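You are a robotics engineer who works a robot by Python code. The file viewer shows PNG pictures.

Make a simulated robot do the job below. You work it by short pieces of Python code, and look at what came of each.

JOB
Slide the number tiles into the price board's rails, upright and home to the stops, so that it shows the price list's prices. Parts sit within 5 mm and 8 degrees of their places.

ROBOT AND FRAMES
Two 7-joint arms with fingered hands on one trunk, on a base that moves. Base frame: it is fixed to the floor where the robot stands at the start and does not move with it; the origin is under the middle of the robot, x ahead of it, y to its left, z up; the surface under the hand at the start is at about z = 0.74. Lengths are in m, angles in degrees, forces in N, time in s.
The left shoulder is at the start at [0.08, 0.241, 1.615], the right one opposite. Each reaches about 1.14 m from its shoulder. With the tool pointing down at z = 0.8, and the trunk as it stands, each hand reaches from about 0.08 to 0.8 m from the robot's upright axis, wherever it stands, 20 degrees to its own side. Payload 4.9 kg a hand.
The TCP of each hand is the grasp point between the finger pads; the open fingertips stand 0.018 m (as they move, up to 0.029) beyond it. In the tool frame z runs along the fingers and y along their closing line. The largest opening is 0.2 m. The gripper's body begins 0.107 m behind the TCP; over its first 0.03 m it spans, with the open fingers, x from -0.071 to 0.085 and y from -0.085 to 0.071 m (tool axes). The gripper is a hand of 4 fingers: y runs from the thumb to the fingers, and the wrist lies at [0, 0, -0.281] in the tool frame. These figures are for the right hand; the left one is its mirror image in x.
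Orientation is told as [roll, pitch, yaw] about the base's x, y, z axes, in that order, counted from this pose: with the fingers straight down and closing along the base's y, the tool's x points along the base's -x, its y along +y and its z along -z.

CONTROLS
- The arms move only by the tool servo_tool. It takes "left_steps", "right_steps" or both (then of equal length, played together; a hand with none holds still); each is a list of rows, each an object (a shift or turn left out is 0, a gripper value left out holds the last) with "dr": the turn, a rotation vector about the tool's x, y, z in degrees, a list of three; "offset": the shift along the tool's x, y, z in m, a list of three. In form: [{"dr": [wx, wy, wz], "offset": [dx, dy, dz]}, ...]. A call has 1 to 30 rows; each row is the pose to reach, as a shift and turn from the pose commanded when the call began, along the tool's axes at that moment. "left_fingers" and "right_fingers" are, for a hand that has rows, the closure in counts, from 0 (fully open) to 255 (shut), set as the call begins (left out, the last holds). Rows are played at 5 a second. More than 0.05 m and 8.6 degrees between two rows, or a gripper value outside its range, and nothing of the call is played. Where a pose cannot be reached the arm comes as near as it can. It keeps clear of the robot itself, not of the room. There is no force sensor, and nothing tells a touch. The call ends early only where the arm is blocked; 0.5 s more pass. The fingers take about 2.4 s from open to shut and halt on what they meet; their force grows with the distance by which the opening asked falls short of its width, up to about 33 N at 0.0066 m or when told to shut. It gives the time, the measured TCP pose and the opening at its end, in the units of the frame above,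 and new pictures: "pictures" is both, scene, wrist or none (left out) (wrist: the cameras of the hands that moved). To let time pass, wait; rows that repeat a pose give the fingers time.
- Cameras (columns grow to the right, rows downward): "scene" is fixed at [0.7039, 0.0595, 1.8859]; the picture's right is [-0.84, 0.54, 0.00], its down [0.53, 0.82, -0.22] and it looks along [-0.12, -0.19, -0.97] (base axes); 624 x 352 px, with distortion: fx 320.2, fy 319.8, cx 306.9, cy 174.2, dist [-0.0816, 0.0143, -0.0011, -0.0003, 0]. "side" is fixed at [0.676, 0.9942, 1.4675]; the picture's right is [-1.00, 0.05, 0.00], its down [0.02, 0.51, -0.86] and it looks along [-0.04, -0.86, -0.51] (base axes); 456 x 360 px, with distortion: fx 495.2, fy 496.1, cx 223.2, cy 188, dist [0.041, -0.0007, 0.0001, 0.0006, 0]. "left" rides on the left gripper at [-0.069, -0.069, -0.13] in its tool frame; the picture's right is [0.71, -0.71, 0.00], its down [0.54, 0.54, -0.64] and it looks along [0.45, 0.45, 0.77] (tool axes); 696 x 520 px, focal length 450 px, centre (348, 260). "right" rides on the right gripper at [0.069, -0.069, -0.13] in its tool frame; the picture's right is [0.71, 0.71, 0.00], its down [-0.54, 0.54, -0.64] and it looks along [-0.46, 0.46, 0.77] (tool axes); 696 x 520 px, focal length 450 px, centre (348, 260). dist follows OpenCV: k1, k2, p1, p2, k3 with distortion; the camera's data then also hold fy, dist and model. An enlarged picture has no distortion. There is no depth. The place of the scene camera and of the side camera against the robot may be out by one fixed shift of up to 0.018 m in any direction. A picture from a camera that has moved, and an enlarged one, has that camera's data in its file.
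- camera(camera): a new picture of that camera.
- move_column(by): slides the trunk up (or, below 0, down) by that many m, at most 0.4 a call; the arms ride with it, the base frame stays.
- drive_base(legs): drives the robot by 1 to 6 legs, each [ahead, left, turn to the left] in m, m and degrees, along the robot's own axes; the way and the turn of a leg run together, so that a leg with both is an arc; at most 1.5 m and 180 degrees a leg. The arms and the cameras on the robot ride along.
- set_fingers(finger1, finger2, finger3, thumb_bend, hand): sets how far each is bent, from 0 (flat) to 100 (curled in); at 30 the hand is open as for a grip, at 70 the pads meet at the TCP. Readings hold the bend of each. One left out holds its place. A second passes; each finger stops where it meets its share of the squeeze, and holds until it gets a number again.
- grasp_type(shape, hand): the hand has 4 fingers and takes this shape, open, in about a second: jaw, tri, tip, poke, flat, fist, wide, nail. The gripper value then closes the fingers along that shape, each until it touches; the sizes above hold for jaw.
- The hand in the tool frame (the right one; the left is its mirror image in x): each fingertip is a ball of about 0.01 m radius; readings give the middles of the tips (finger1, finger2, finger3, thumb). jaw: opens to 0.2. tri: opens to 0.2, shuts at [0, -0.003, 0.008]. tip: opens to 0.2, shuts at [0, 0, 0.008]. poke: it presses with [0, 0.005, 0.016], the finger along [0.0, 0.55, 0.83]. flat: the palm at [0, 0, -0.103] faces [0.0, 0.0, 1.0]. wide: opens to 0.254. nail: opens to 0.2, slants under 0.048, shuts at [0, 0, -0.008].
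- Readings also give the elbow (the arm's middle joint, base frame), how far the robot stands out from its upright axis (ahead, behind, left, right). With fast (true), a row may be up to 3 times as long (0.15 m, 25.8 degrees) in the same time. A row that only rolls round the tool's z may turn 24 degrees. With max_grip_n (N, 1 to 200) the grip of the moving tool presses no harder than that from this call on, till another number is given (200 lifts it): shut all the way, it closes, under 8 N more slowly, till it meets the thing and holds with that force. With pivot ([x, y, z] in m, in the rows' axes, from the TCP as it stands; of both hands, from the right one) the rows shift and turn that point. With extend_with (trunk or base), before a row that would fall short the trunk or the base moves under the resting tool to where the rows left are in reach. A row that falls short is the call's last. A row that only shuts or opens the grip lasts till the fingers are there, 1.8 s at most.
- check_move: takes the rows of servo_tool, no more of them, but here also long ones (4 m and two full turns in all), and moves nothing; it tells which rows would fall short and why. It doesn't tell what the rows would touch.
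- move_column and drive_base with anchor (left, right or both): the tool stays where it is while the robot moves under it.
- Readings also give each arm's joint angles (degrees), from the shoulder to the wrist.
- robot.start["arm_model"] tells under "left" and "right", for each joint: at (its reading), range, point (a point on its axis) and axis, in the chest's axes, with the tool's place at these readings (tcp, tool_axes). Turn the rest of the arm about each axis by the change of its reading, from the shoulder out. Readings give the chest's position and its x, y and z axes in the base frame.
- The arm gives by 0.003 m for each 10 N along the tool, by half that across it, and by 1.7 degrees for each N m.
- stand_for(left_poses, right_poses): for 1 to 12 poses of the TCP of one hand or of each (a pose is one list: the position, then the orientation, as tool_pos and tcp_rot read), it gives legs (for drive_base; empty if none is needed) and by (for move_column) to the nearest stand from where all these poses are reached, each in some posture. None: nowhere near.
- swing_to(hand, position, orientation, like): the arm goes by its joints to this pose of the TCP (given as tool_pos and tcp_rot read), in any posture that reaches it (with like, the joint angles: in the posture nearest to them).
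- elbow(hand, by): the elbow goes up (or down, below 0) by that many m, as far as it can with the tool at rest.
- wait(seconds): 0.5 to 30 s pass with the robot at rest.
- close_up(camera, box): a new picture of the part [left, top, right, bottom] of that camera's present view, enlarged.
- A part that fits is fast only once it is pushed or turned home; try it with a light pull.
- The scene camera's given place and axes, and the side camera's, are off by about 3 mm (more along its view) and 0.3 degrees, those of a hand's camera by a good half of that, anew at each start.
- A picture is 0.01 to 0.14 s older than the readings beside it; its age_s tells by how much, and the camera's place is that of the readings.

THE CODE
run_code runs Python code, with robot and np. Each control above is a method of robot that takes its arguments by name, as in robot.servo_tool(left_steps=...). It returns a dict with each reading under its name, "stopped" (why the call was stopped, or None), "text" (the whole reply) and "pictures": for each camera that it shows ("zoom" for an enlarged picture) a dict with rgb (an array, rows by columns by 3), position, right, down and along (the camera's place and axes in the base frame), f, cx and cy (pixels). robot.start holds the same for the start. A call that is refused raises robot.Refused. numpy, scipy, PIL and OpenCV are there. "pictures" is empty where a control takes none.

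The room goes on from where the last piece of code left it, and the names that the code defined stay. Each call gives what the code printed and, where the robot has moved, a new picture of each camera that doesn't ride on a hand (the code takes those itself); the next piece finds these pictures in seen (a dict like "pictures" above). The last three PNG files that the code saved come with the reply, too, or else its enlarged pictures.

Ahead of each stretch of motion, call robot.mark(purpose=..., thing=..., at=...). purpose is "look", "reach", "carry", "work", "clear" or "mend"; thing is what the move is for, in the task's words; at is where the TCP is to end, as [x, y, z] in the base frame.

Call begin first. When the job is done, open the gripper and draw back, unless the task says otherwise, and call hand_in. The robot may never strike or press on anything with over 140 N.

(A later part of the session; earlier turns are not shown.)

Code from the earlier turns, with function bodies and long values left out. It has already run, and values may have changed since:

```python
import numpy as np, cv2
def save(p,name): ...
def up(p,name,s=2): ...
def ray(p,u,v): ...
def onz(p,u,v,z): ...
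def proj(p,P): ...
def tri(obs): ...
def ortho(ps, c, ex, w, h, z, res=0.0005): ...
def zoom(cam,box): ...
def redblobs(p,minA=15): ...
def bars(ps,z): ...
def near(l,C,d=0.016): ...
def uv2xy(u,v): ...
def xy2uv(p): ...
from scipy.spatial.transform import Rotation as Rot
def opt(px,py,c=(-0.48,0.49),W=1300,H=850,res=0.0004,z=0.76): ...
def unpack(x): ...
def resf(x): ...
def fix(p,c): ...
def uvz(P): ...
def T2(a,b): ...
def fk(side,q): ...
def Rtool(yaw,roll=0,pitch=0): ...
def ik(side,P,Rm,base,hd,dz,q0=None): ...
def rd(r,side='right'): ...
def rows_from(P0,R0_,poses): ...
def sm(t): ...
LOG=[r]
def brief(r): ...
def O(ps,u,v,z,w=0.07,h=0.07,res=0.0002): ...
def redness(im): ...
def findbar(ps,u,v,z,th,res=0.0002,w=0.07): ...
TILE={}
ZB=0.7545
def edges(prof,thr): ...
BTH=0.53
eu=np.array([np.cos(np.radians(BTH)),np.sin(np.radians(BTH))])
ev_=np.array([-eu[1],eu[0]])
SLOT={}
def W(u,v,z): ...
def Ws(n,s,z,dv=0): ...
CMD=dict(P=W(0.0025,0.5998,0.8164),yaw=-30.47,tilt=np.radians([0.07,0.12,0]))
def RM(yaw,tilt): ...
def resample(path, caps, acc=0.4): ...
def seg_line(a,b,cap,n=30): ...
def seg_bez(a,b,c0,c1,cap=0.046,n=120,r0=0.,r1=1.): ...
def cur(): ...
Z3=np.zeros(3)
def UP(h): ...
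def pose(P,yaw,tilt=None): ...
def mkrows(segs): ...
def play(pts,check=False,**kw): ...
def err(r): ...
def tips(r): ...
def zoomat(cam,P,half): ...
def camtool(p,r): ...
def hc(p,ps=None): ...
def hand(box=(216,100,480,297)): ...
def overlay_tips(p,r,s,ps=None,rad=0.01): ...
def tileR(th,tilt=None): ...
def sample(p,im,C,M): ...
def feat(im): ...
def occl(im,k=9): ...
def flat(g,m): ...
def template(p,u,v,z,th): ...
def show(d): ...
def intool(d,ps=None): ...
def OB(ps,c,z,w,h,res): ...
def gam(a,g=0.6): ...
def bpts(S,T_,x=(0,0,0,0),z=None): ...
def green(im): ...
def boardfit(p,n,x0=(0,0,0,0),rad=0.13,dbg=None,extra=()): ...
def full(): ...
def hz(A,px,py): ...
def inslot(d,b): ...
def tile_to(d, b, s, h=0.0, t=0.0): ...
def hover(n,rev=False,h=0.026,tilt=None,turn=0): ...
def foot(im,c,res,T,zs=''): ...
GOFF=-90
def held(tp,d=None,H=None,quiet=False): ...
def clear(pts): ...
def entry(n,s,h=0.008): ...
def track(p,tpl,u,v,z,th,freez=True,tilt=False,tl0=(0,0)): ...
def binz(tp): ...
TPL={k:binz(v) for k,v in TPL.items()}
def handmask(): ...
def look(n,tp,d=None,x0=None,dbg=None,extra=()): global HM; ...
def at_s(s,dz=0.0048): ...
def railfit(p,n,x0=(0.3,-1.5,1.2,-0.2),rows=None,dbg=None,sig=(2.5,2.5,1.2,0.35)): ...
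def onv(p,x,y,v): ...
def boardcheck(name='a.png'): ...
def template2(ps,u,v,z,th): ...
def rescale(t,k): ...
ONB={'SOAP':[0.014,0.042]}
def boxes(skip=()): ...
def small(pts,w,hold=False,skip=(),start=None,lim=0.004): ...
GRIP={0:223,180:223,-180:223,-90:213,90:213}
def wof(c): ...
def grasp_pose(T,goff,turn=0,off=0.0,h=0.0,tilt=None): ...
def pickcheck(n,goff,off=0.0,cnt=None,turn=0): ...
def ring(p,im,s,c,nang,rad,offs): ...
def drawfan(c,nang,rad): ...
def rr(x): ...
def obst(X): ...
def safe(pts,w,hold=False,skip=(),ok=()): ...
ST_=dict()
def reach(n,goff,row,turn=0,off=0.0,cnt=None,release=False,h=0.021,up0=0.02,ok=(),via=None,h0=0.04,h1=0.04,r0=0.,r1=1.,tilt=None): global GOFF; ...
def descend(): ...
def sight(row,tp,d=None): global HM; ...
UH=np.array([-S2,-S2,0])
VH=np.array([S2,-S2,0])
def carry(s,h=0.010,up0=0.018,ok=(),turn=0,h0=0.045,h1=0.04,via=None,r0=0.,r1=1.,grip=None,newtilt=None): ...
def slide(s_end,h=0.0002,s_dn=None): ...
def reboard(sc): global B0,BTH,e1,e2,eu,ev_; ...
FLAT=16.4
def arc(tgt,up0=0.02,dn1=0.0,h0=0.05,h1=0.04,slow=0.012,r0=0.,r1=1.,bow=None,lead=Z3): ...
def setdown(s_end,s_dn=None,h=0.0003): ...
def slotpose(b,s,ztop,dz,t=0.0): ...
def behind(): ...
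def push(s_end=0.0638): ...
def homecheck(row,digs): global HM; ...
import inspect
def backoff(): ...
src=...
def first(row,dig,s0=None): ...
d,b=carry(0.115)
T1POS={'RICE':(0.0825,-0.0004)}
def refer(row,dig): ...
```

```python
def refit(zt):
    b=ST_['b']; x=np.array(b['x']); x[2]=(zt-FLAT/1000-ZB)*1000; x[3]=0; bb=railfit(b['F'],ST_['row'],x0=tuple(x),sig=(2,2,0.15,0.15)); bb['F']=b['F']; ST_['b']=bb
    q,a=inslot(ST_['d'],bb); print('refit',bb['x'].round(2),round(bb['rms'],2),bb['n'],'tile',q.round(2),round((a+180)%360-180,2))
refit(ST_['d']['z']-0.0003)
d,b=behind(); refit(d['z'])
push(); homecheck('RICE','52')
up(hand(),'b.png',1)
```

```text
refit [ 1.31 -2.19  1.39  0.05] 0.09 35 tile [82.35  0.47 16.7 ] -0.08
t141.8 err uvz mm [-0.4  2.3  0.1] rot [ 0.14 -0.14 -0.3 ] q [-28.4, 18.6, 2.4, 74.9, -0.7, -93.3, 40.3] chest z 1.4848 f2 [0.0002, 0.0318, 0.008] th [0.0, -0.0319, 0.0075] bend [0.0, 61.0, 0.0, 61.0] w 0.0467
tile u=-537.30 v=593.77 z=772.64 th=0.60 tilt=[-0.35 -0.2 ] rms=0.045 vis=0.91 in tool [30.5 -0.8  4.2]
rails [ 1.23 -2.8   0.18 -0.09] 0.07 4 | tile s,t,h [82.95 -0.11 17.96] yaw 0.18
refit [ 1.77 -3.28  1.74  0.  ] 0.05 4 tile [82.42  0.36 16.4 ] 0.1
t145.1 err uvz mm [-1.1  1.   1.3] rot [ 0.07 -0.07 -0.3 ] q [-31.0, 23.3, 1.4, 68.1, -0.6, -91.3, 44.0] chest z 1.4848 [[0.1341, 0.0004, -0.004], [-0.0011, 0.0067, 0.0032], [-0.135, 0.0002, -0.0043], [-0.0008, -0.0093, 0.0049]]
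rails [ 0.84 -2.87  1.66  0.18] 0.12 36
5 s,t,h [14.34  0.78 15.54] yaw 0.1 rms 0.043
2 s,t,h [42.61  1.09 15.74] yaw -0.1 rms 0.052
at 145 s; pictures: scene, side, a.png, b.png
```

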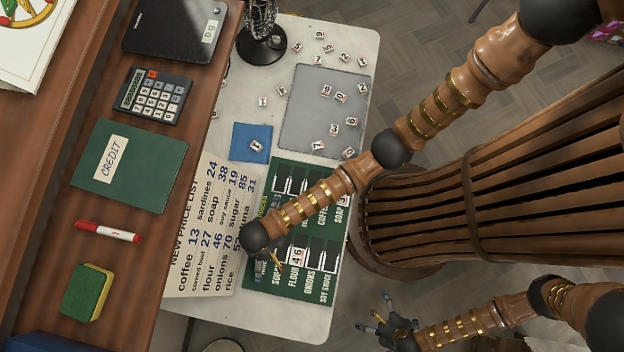

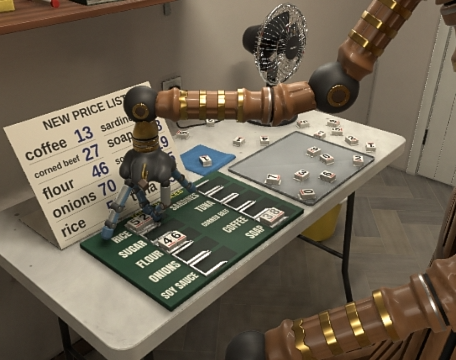

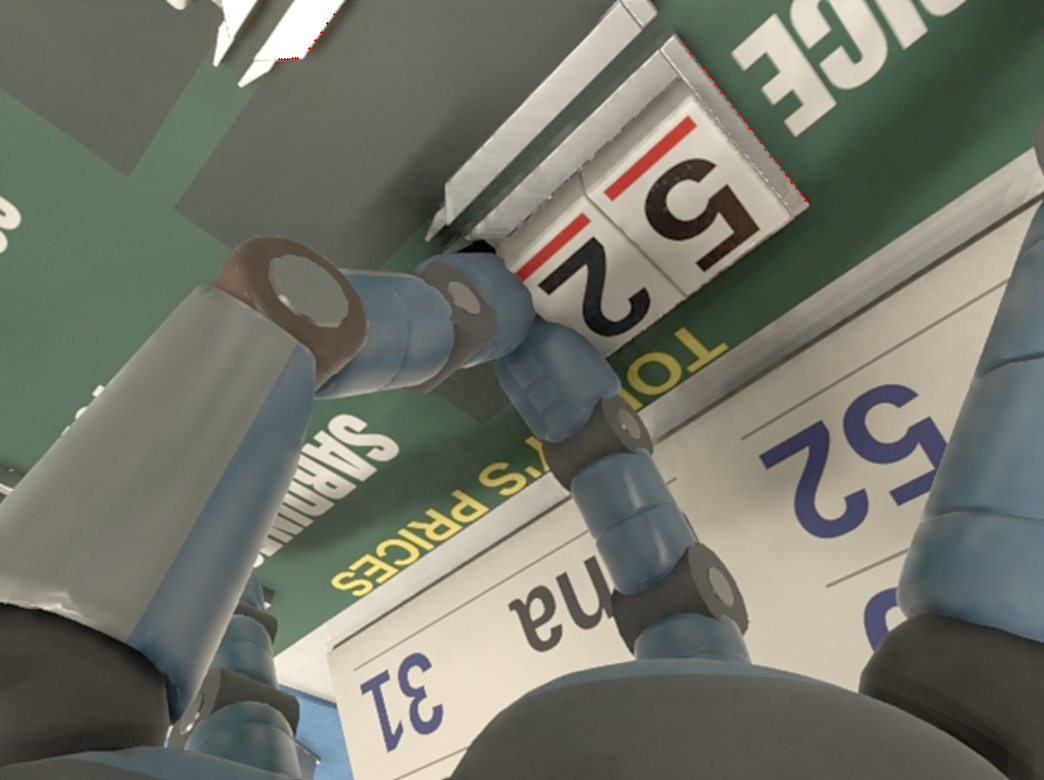

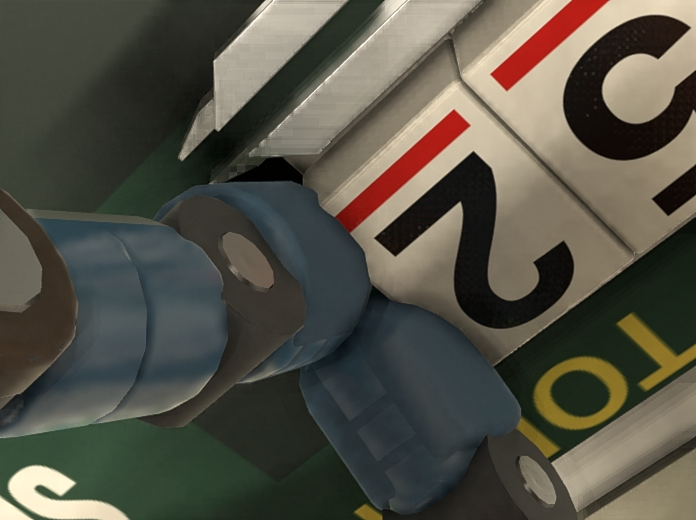

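```python
print(GRIP,pickcheck('1c',-180))
def feasible(tgt,**kw):
    pts=mkrows(arc(tgt,**kw)); txt=play(pts,check=True); print(len(pts),txt.split('\n')[0][:260]); return 'fall short' not in txt
r=backoff(); print(err(r))
assert feasible(grasp_pose(TILE['1c'],-180,0,0,0.021),up0=0.004,h0=0.04,h1=0.04)
d=reach('1c',-180,'SOY SAUCE',up0=0.004); up(d['H'],'b.png',1); descend(); up(ST_['d']['H'],'c.png',1)
```

```text
{0: 223, 180: 223, -180: 223, -90: 215, 90: 215} ({}, {})
t146.2 err uvz mm [-0.8 -0.9  1.2] rot [ 0.07 -0.07 -0.3 ] q [-30.9, 22.7, 1.4, 71.3, -0.5, -93.8, 43.8] chest z 1.4848
20 every row is in reach
rows 18 big {} small {}
t151.3 err uvz mm [-0.7 -1.1 -1.7] rot [ 0.08 -0.12 -0.09] q [-11.3, -21.1, 58.0, 107.4, 17.9, -95.6, -61.8] chest z 1.4853 f2 [0.0003, 0.0279, 0.0085] th [-0.0004, -0.0278, 0.0084] bend [0.0, 63.0, 0.0, 63.0] w 0.0367 [0.1461, -0.0006, -0.0127]
tile u=189.44 v=394.81 z=758.65 th=123.60 tilt=[ 0.66 -0.23] rms=0.047 vis=0.91 in tool [ 0.   0.9 22.7]
against the map -0.5 0.8 2.3 0.3
t152.3 err uvz mm [ 0.2  0.2 -0.4] rot [ 0.2  -0.04  0.  ] q [-11.7, -20.7, 57.7, 104.7, 17.5, -93.3, -62.4] chest z 1.4853 f2 [0.0003, 0.0279, 0.0085] th [-0.0004, -0.0278, 0.0084] bend [0.0, 63.0, 0.0, 63.0] w 0.0367
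tile u=189.48 v=393.38 z=758.52 th=123.38 tilt=[0.38 0.05] rms=0.056 vis=0.91 in tool [ 0.8 -1.2  3.5]
at 152 s; pictures: scene, side, b.png, c.png
```

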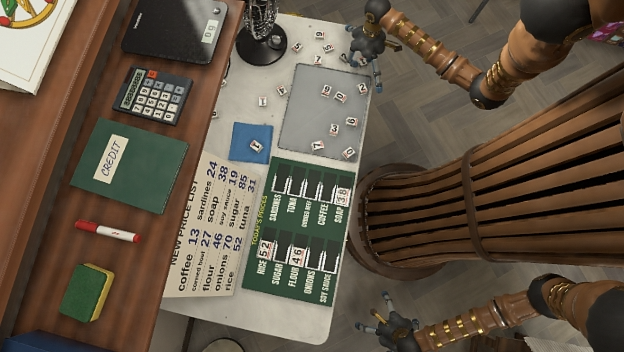

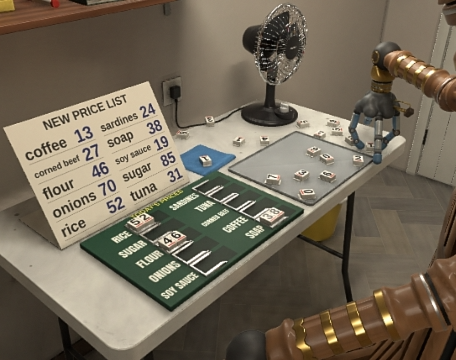

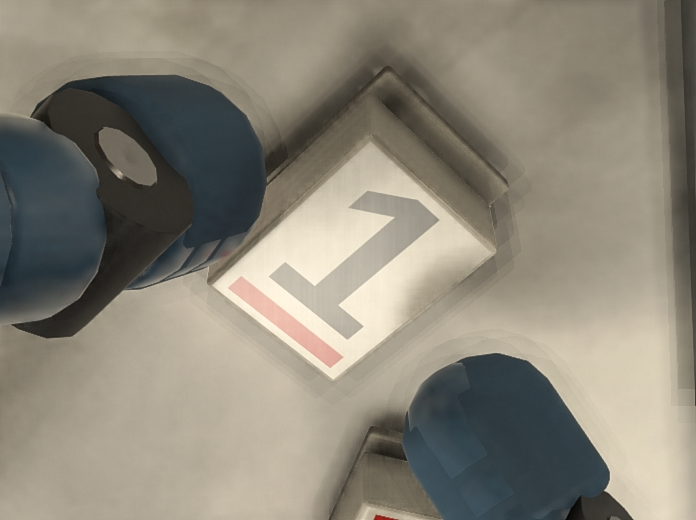

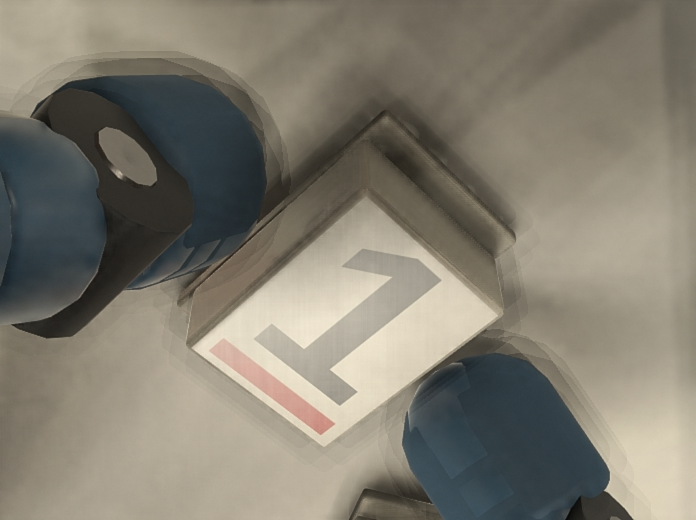

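```python
tgt=entry('SOY SAUCE',0.084,0.010); print(tgt[1]); pts=mkrows(arc(tgt,up0=0.018,dn1=0.006,h0=0.045,h1=0.04)); print(clear(pts))
assert feasible(tgt,up0=0.018,dn1=0.006,h0=0.045,h1=0.04)
d,b=carry(0.084); up(d['H'],'b.png',1)
```

```text
-224.4979054472264
{'trunk': (0.03, 16)}
20 every row is in reach
rows 21 big {'trunk': (0.03, 17)} small {} {}
t158.4 err uvz mm [-0.8 -0.8  0.6] rot [ 0.21 -0.21  0.1 ] q [6.7, 4.7, -57.5, 96.7, 4.1, -98.9, 155.3] chest z 1.4863 f2 [-0.0003, 0.0227, 0.008] th [0.0005, -0.0221, 0.0082] bend [19.0, 65.0, 20.0, 65.0] w 0.0258
[[0.1403, 0.0, -0.0104], [-0.0003, 0.0227, 0.008], [-0.1393, 0.0004, -0.0095], [0.0005, -0.0221, 0.0082]]
tile u=-534.61 v=373.02 z=780.43 th=0.27 tilt=[-0.5   0.57] rms=0.046 vis=0.91 in tool [ 0.6 -0.4  4.5]
rails [ 0.31  0.61  1.25 -0.08] 0.11 45 | tile s,t,h [84.59  0.59 24.68] yaw -0.15
at 159 s; pictures: scene, side, a.png, b.png
```

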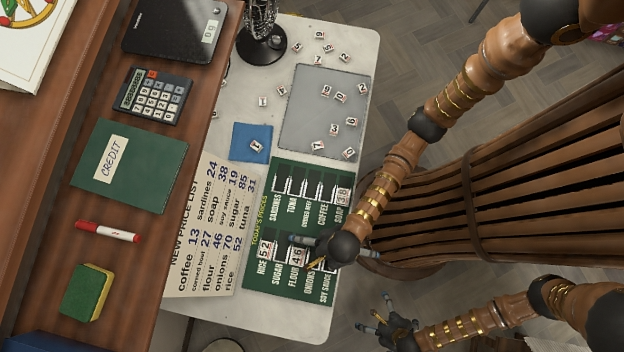

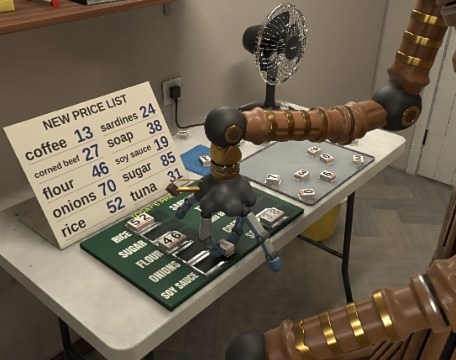

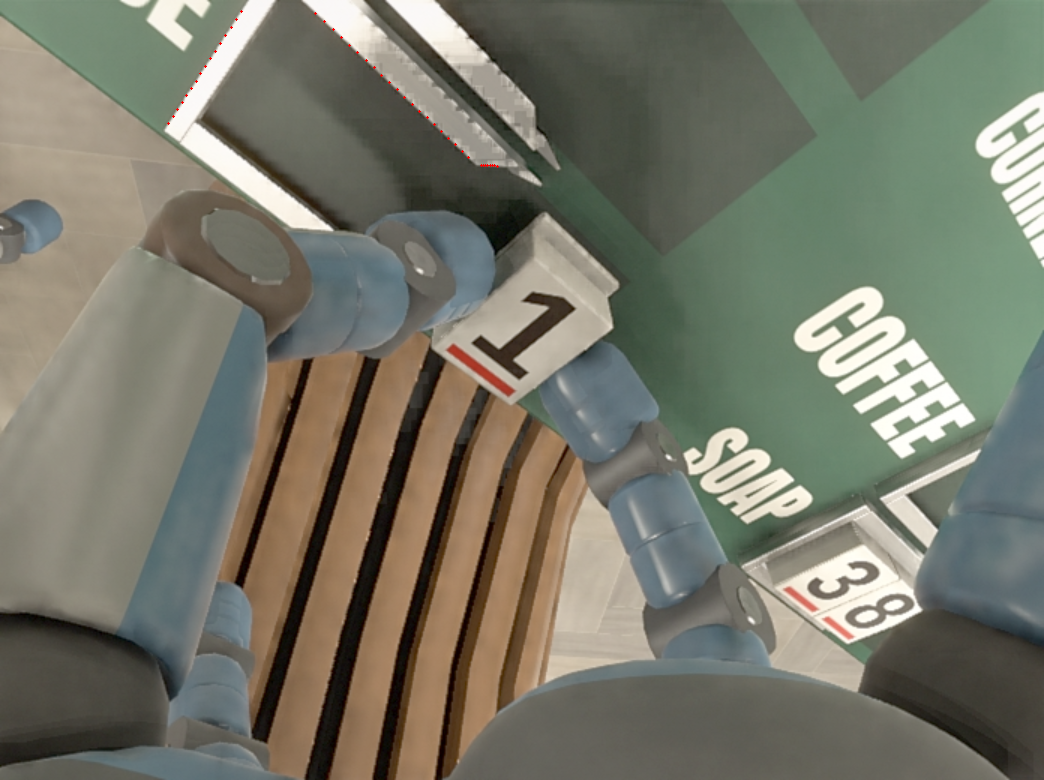

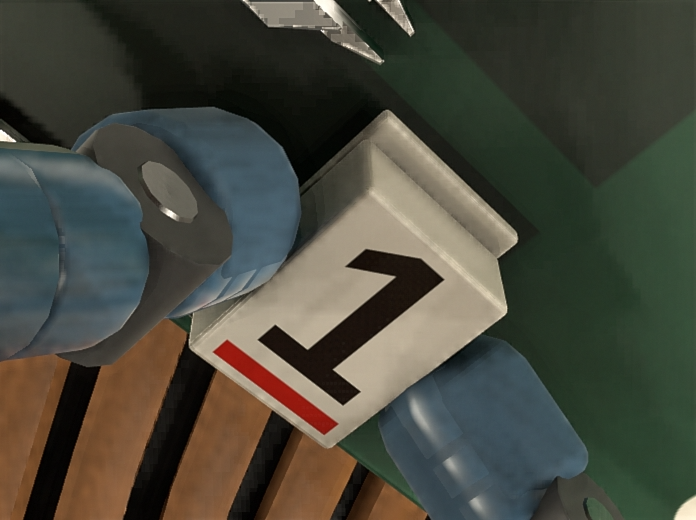

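```python
setdown(0.0815)
def noteT1():
    q,a=inslot(ST_['d'],ST_['b']); row=ST_['row']; ONB[row]=[q[0]/1000]; T1POS[row]=(q[0]/1000,q[1]/1000); print(row,T1POS[row])
noteT1(); print(pickcheck('9a',-90))
assert feasible(grasp_pose(TILE['9a'],-90,0,0,0.021),up0=0.02,h0=0.04,h1=0.04)
d=reach('9a',-90,'SOY SAUCE',release=True); up(d['H'],'b.png',1); descend(); up(ST_['d']['H'],'c.png',1)
```

```text
t160.2 err uvz mm [ 0.3 -0.5  2.6] rot [ 0.21 -0.21 -0.05] q [6.2, 5.2, -57.5, 95.4, 4.5, -97.9, 155.8] chest z 1.4863 f2 [-0.0003, 0.0227, 0.008] th [0.0005, -0.0221, 0.0082] bend [2.0, 65.0, 10.0, 65.0] w 0.1277
tile u=-537.71 v=372.43 z=772.47 th=0.42 tilt=[-0.52  0.59] rms=0.046 vis=0.91 in tool [ 0.6 -0.4  4.4]
rails [-0.24  0.12  1.16  0.03] 0.09 49 | tile s,t,h [82.06  0.48 16.82] yaw -0.11
SOY SAUCE (np.float64(0.08205553084675525), np.float64(0.00048230432535820877))
({}, {})
17 every row is in reach
rows 16 big {} small {}
t165.7 err uvz mm [0.1 0.8 1.1] rot [0.08 0.06 0.05] q [27.8, -8.1, 7.9, 108.0, 1.1, -100.1, 78.4] chest z 1.4845 f2 [0.0, 0.0318, 0.0069] th [0.0002, -0.0318, 0.0084] bend [0.0, 61.0, 0.0, 61.0] w 0.0453 [0.1459, -0.0003, -0.0127]
tile u=33.05 v=507.14 z=759.48 th=-99.26 tilt=[0.01 0.54] rms=0.050 vis=0.90 in tool [-1.3 -2.1 25.3]
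against the map -2.2 -0.9 -0.3 0.1
t166.8 err uvz mm [-0.2 -0.6 -0.2] rot [ 0.08  0.06 -0.04] q [27.6, -8.5, 7.7, 105.4, 1.1, -97.1, 78.8] chest z 1.4845 f2 [0.0, 0.0318, 0.0069] th [0.0002, -0.0318, 0.0084] bend [0.0, 61.0, 0.0, 61.0] w 0.0453
tile u=33.87 v=507.69 z=760.33 th=-99.16 tilt=[-0.09  0.45] rms=0.045 vis=0.91 in tool [0.7 0.7 3.6]
at 167 s; pictures: scene, side, a.png, b.png, c.png
```

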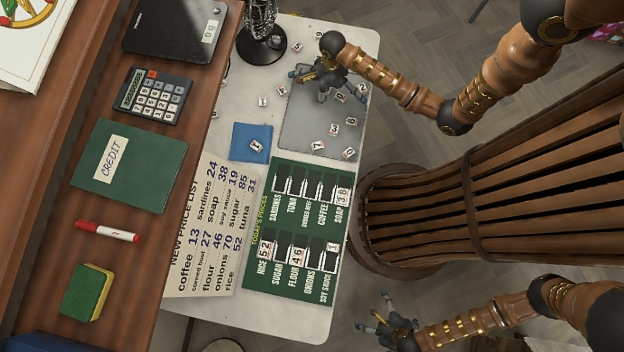

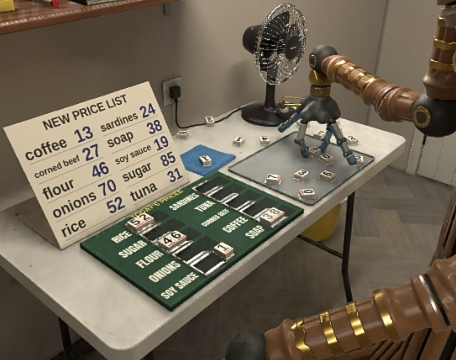

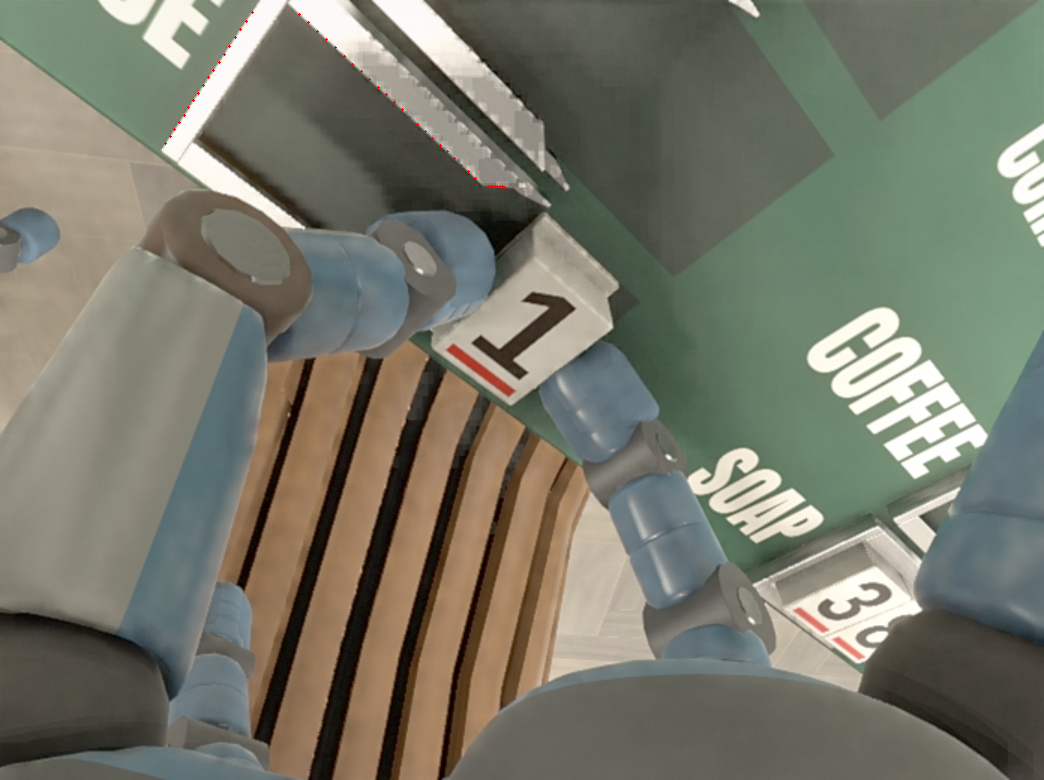

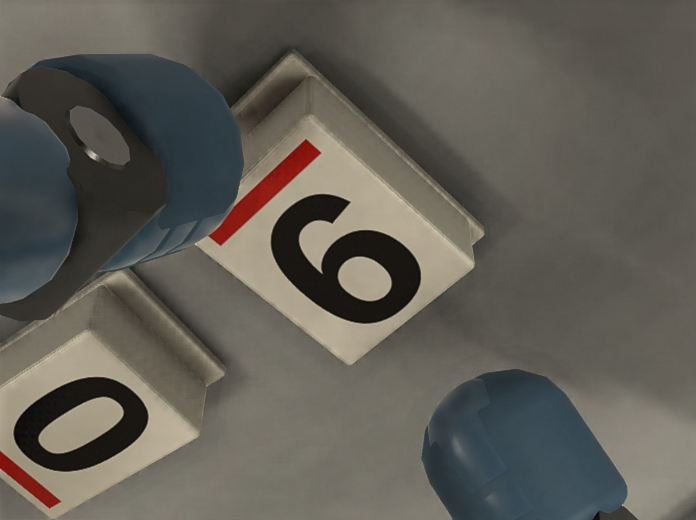

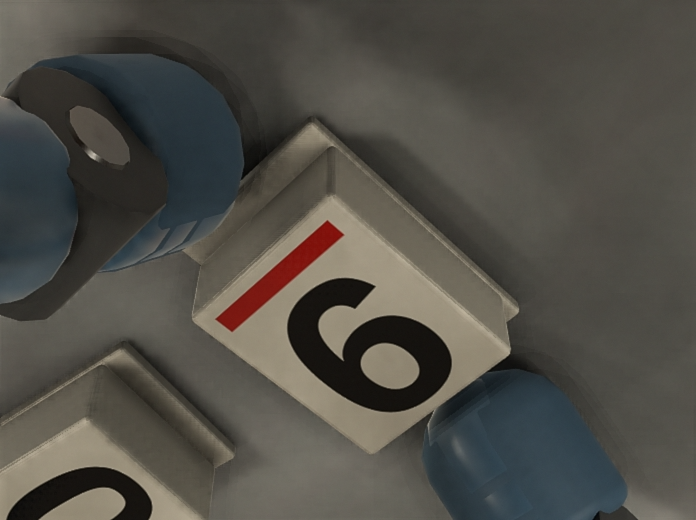

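```python
for r in LOG[-14:]: print(r['time'],r['right_fingertips'][0],r['right_fingertips'][2],r['right_bend'])
tgt=entry('SOY SAUCE',0.115,0.019); pts=[cur()]+mkrows(arc(tgt,up0=0.018,dn1=0.006,h0=0.045,h1=0.04)); print(clear(pts),small(pts[4:],wof(215),True,skip=('9a',),start=pts[3],lim=0.008))
feasible(tgt,up0=0.018,dn1=0.006,h0=0.045,h1=0.04)
```

```text
123.0 [0.1402, -0.0002, -0.0103] [-0.1406, 0.0006, -0.0091] [2.0, 64.0, 0.0, 63.0]
130.2 [0.1443, -0.0002, -0.0119] [-0.1468, 0.0003, -0.0127] [0.0, 61.0, 0.0, 61.0]
131.1 [0.1443, -0.0002, -0.0119] [-0.1468, 0.0003, -0.0127] [0.0, 61.0, 0.0, 61.0]
137.3 [0.1151, 0.0, 0.0058] [-0.129, 0.0005, 0.0006] [26.0, 65.0, 16.0, 63.0]
139.9 [0.1399, 0.0, -0.0106] [-0.1427, 0.0, -0.0098] [2.0, 65.0, 0.0, 63.0]
141.8 [0.1438, 0.0001, -0.01] [-0.1429, -0.0006, -0.0113] [0.0, 61.0, 0.0, 61.0]
145.1 [0.1341, 0.0004, -0.004] [-0.135, 0.0002, -0.0043] [14.0, 72.0, 12.0, 68.0]
146.2 [0.1436, -0.0007, -0.0117] [-0.1416, 0.0002, -0.0091] [0.0, 69.0, 0.0, 69.0]
151.3 [0.1461, -0.0006, -0.0127] [-0.1464, 0.0002, -0.013] [0.0, 63.0, 0.0, 63.0]
152.3 [0.1461, -0.0006, -0.0127] [-0.1464, 0.0002, -0.013] [0.0, 63.0, 0.0, 63.0]
158.4 [0.1249, 0.0007, 0.0022] [-0.1247, -0.0005, 0.0019] [19.0, 65.0, 20.0, 65.0]
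160.2 [0.1403, 0.0, -0.0104] [-0.1393, 0.0004, -0.0095] [2.0, 65.0, 10.0, 65.0]
165.7 [0.1459, -0.0003, -0.0127] [-0.1457, 0.0002, -0.0138] [0.0, 61.0, 0.0, 61.0]
166.8 [0.1459, -0.0003, -0.0127] [-0.1457, 0.0002, -0.0138] [0.0, 61.0, 0.0, 61.0]
{} {'SOAP0': (4.5, 'idle low', 14), 'SOY SAUCE0': (7.5, 'tile', 14)}
17 every row is in reach
at 167 s; pictures: scene, side
```

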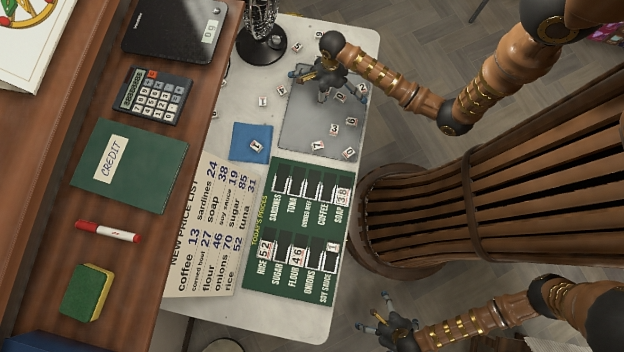

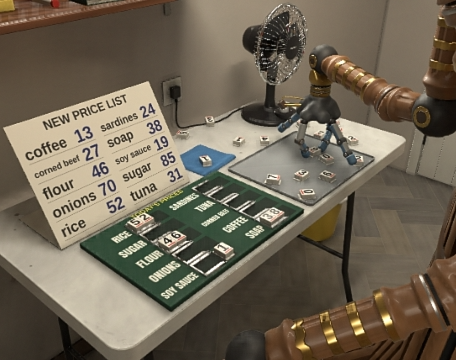

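```python
PT=Z3.copy()
def slotpose(b,s,ztop,dz,t=0.0):
    q=b['o']+b['e1']*s+b['e2']*t; return pose(W(q[0],q[1],ztop+dz),-45+BTH+GOFF+round((CMD['yaw']+45-BTH-GOFF)/360)*360,PT)
tl=-np.radians(0.7)*VH; print((Rot.from_rotvec(tl).apply(UH*0.14)*1000).round(1))
d,b=carry(0.115,h=0.019,newtilt=tl); up(d['H'],'b.png',1)
refer('SOY SAUCE','1')
```

```text
[-99.  -99.    1.7]
rows 18 big {} small {} {}
t172.2 err uvz mm [-1.3  0.3  0.8] rot [-0.01  0.14 -0.  ] q [-11.3, 0.2, -34.3, 100.8, -0.3, -101.7, 59.6] chest z 1.4847 f2 [0.0, 0.0254, 0.0074] th [-0.0008, -0.0255, 0.006] bend [26.0, 64.0, 26.0, 63.0] w 0.0346
[[0.1389, -0.0003, -0.0089], [0.0, 0.0254, 0.0074], [-0.1377, -0.0001, -0.0094], [-0.0008, -0.0255, 0.006]]
tile u=-504.42 v=372.05 z=791.58 th=0.26 tilt=[ 0.13 -0.85] rms=0.070 vis=0.91 in tool [ 1.2 -0.7  2.3]
rails [ 1.51 -1.17  1.39  0.02] 0.14 52 | tile s,t,h [113.61   1.1   35.69] yaw -0.26
first tile 1 s,t,h [81.49  1.01 16.64] yaw -0.3 rms 0.057 vis 0.91
board from first tile [ 0.93 -0.64  1.64  0.  ] held tile [114.17   0.58  35.45]
at 173 s; pictures: scene, side, a.png, b.png, c.png
```

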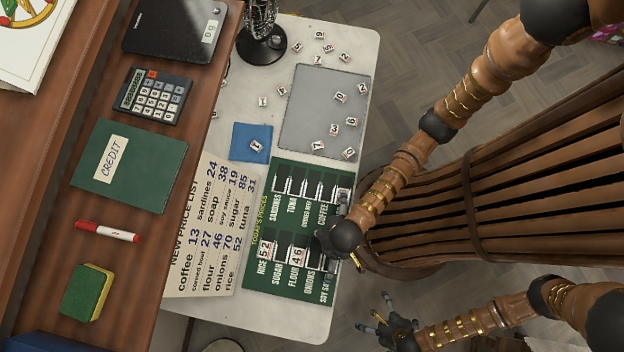

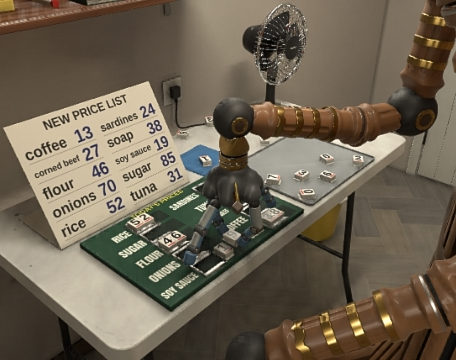

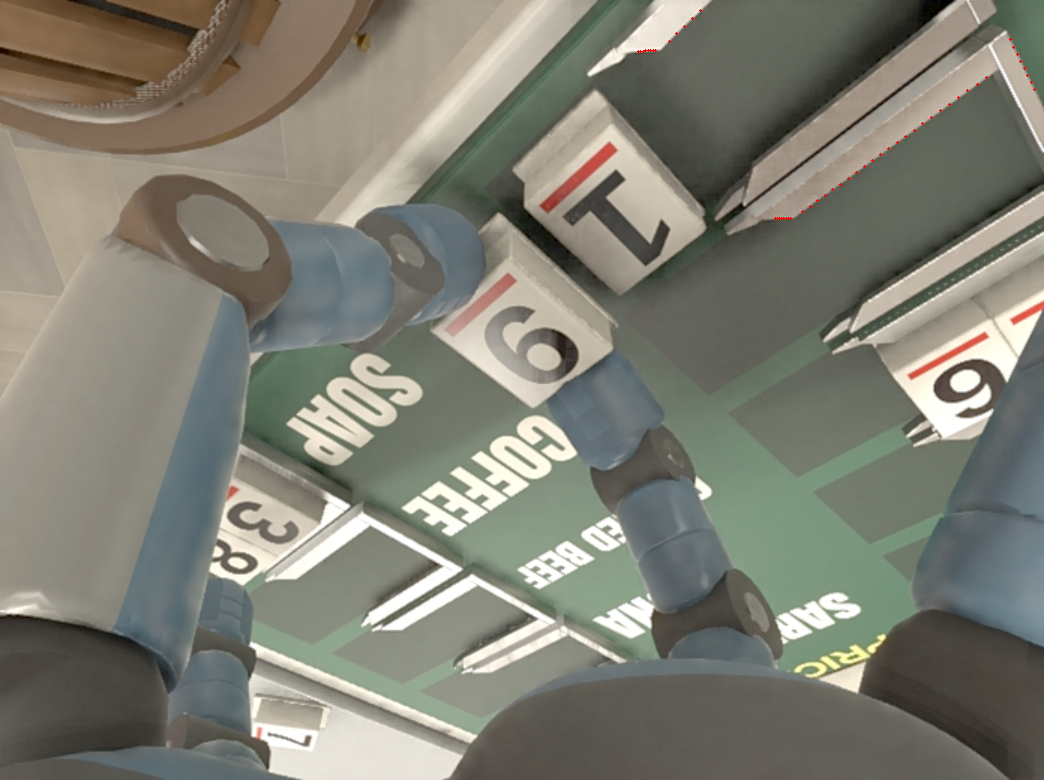

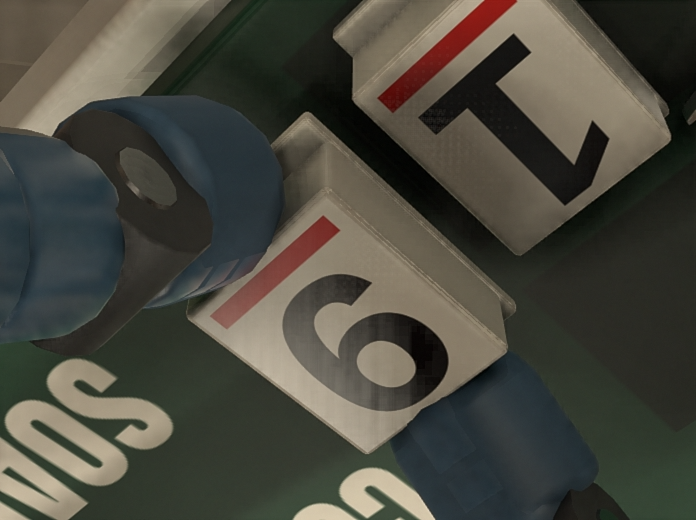

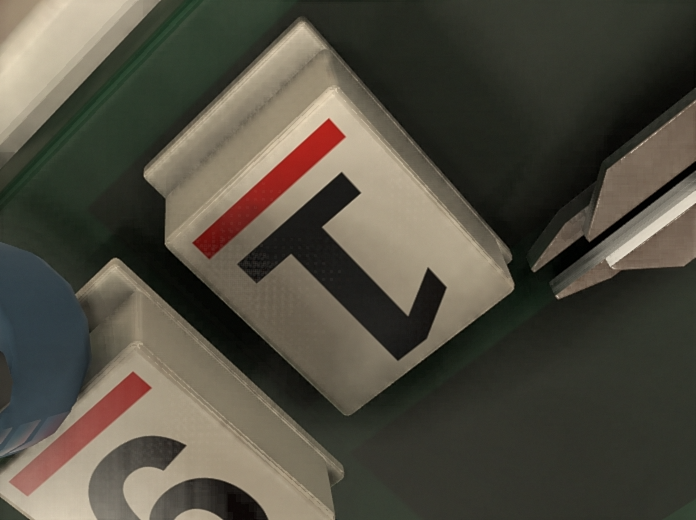

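```python
def train(row,digs,s_dn=0.1135):
    ONB[row]=[0.0535]; setdown(0.0815,s_dn=s_dn); up(ST_['d']['H'],'b.png',1)
    q,a,d1=first(row,digs[0]); assert d1['rms']<0.13 and abs(a)<3 and abs(q[0]-54)<3,'first tile did not enter'
    refit(d1['z']); d,b=behind(); refit(d['z']); push(); return homecheck(row,digs)
PT=-np.radians(1.0)*VH
train('SOY SAUCE','19'); PT=Z3.copy()
```

```text
t175.0 err uvz mm [-0.9 -0.3  0.5] rot [-0.08  0.2  -0.25] q [-13.8, 4.3, -36.0, 94.4, 2.1, -98.6, 64.0] chest z 1.4848 f2 [0.0, 0.0254, 0.0074] th [-0.0008, -0.0255, 0.006] bend [6.0, 64.0, 11.0, 63.0] w 0.1278
tile u=-536.91 v=371.25 z=773.07 th=0.43 tilt=[-0.16  0.48] rms=0.077 vis=0.91 in tool [ 1.1 -0.6  2.1]
rails [ 1.13 -1.68  2.25  0.23] 0.1 88 | tile s,t,h [81.49  1.07 16.32] yaw -0.3
first tile 1 s,t,h [53.34  0.5  16.46] yaw -0.3 rms 0.045 vis 0.91
refit [ 1.06 -1.8   2.33  0.12] 0.09 88 tile [81.56  1.22 16.25] -0.2
t177.1 err uvz mm [-2.2  1.   0.2] rot [ 0.28 -0.15 -0.  ] q [-11.6, 0.0, -34.2, 98.7, -0.3, -99.4, 59.8] chest z 1.4847 f2 [-0.0002, 0.0321, 0.0084] th [0.0, -0.0316, 0.008] bend [0.0, 61.0, 0.0, 61.0] w 0.045
tile u=-536.67 v=371.76 z=772.41 th=0.35 tilt=[-0.05 -0.19] rms=0.044 vis=0.91 in tool [30.8  1.7  4.9]
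rails [ 1.47 -1.61  1.57  0.01] 0.08 37 | tile s,t,h [81.39  1.56 16.34] yaw -0.17
refit [ 1.45 -1.59  1.52  0.01] 0.08 37 tile [81.4   1.54 16.39] -0.16
t180.2 err uvz mm [ 0.9  0.3 -0.1] rot [ 0.14 -0.15 -0.  ] q [-15.6, 6.6, -36.6, 92.4, 3.6, -98.4, 66.5] chest z 1.4847 [[0.1461, 0.0001, -0.0136], [-0.0008, 0.0129, 0.0082], [-0.1455, -0.0002, -0.0118], [0.0, -0.0139, 0.0083]]
rails [ 0.32 -1.17  1.59 -0.06] 0.12 64
1 s,t,h [14.52  0.46 16.85] yaw -0.1 rms 0.052
9 s,t,h [42.78  0.55 16.65] yaw 0.0 rms 0.056
at 180 s; pictures: scene, side, b.png, c.png, a.png
```

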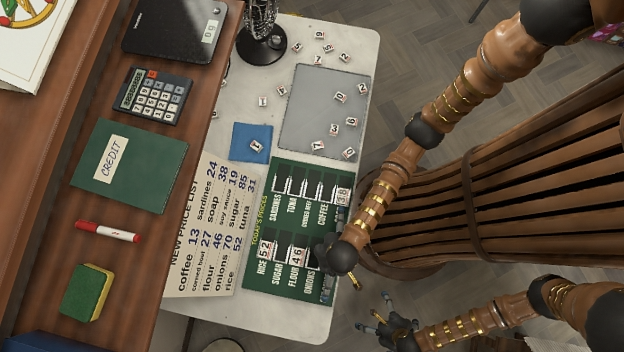

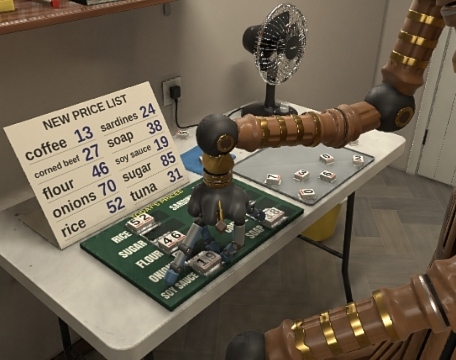

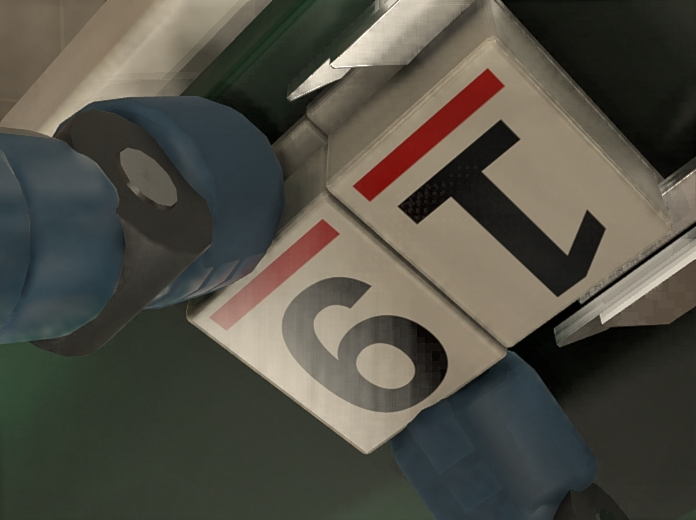

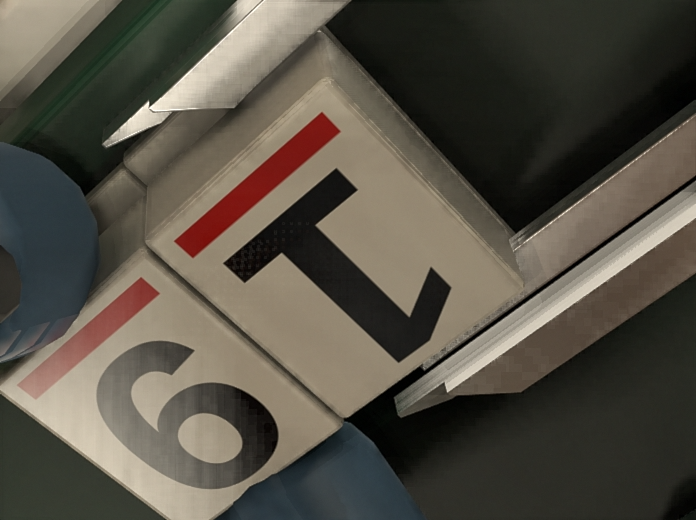

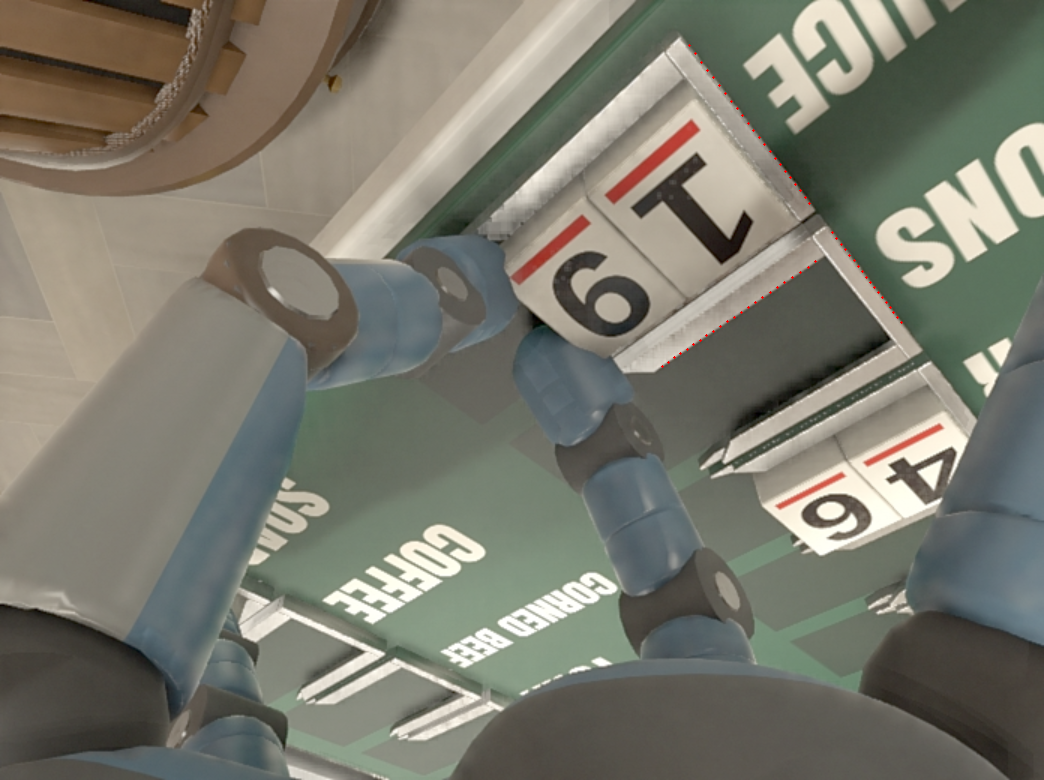

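```python
print(pickcheck('7b',0))
r=backoff(); print(err(r))
assert feasible(grasp_pose(TILE['7b'],0,0,0,0.021),up0=0.004,h0=0.04,h1=0.04)
d=reach('7b',0,'ONIONS',up0=0.004); up(d['H'],'b.png',1); descend(); up(ST_['d']['H'],'c.png',1)
```

```text
({}, {})
t181.2 err uvz mm [-1.1  0.5 -0.7] rot [ 0.   -0.28  0.2 ] q [-15.0, 5.5, -36.3, 95.5, 3.1, -99.7, 65.6] chest z 1.4847
19 every row is in reach
rows 17 big {} small {}
t186.1 err uvz mm [-0.1  0.1 -1.5] rot [ 0.28  0.02 -0.03] q [22.5, 6.4, 27.5, 92.4, -2.9, -98.3, -39.7] chest z 1.4846 f2 [-0.0004, 0.0282, 0.0079] th [0.0002, -0.0282, 0.0077] bend [0.0, 63.0, 0.0, 62.0] w 0.0374 [0.1461, 0.0001, -0.0136]
tile u=157.88 v=564.99 z=758.91 th=-85.56 tilt=[-0.62  0.46] rms=0.077 vis=0.91 in tool [ 1.1 -1.2 22.4]
against the map -1.0 -1.3 2.6 0.5
t187.0 err uvz mm [-1.1  0.2 -1.5] rot [ 0.24 -0.34 -0.14] q [22.6, 6.0, 27.5, 90.2, -2.4, -95.6, -40.1] chest z 1.4846 f2 [-0.0004, 0.0282, 0.0079] th [0.0002, -0.0282, 0.0077] bend [0.0, 63.0, 0.0, 62.0] w 0.0374
tile u=158.43 v=565.44 z=758.90 th=-85.69 tilt=[-0.18  0.04] rms=0.080 vis=0.91 in tool [-0.6  0.4  3.3]
at 187 s; pictures: scene, side, b.png, c.png
```

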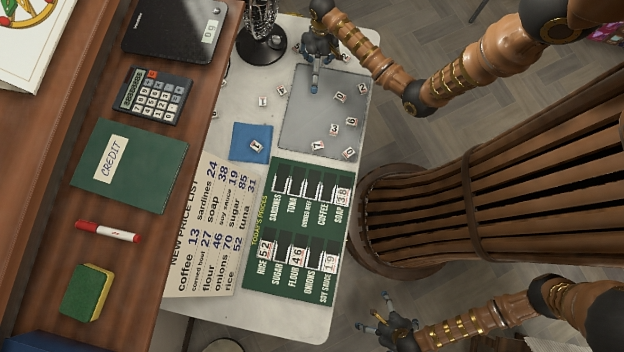

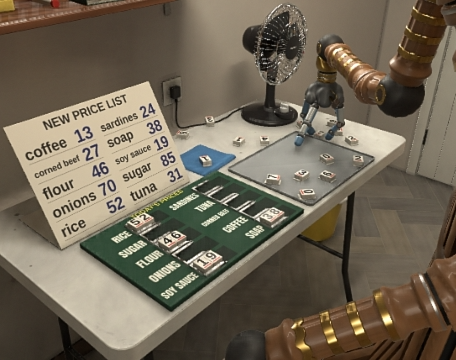

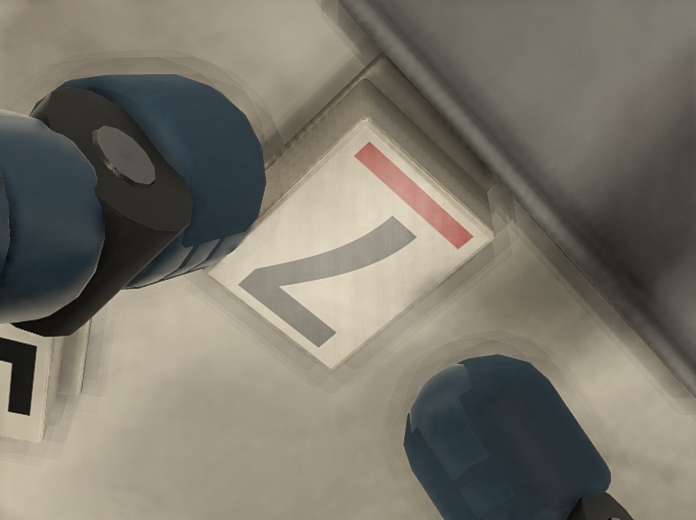

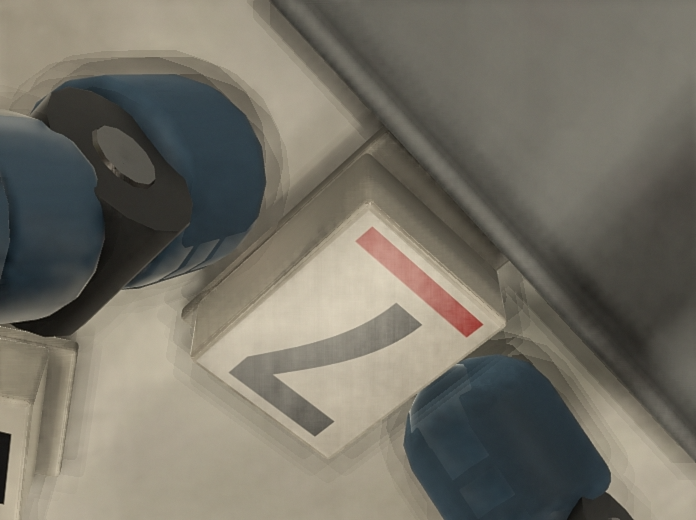

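```python
tgt=entry('ONIONS',0.084,0.010); assert feasible(tgt,up0=0.018,dn1=0.006,h0=0.045,h1=0.04)
d,b=carry(0.084,via=lambda t:arc(t,up0=0.018,dn1=0.006,h0=0.045,h1=0.04,lead=UH*0.003)); up(d['H'],'b.png',1)
```

```text
20 every row is in reach
rows 21 big {} small {} {}
t193.3 err uvz mm [-0.5  0.1 -0.6] rot [ 0.07 -0.07 -0.  ] q [-22.1, 7.0, -21.8, 92.0, 2.6, -98.3, -31.9] chest z 1.4853 f2 [-0.0003, 0.0213, 0.0071] th [0.0, -0.0201, 0.0073] bend [26.0, 66.0, 26.0, 64.0] w 0.0272
[[0.1391, -0.0003, -0.009], [-0.0003, 0.0213, 0.0071], [-0.1377, 0.0, -0.0088], [0.0, -0.0201, 0.0073]]
tile u=-534.07 v=429.67 z=781.71 th=0.02 tilt=[-0.02 -0.32] rms=0.075 vis=0.91 in tool [-1.  -0.6  3.2]
rails [ 2.45 -0.36  1.78 -0.18] 0.19 66 | tile s,t,h [83.5   2.03 25.43] yaw -0.29
at 194 s; pictures: scene, side, a.png, b.png
```

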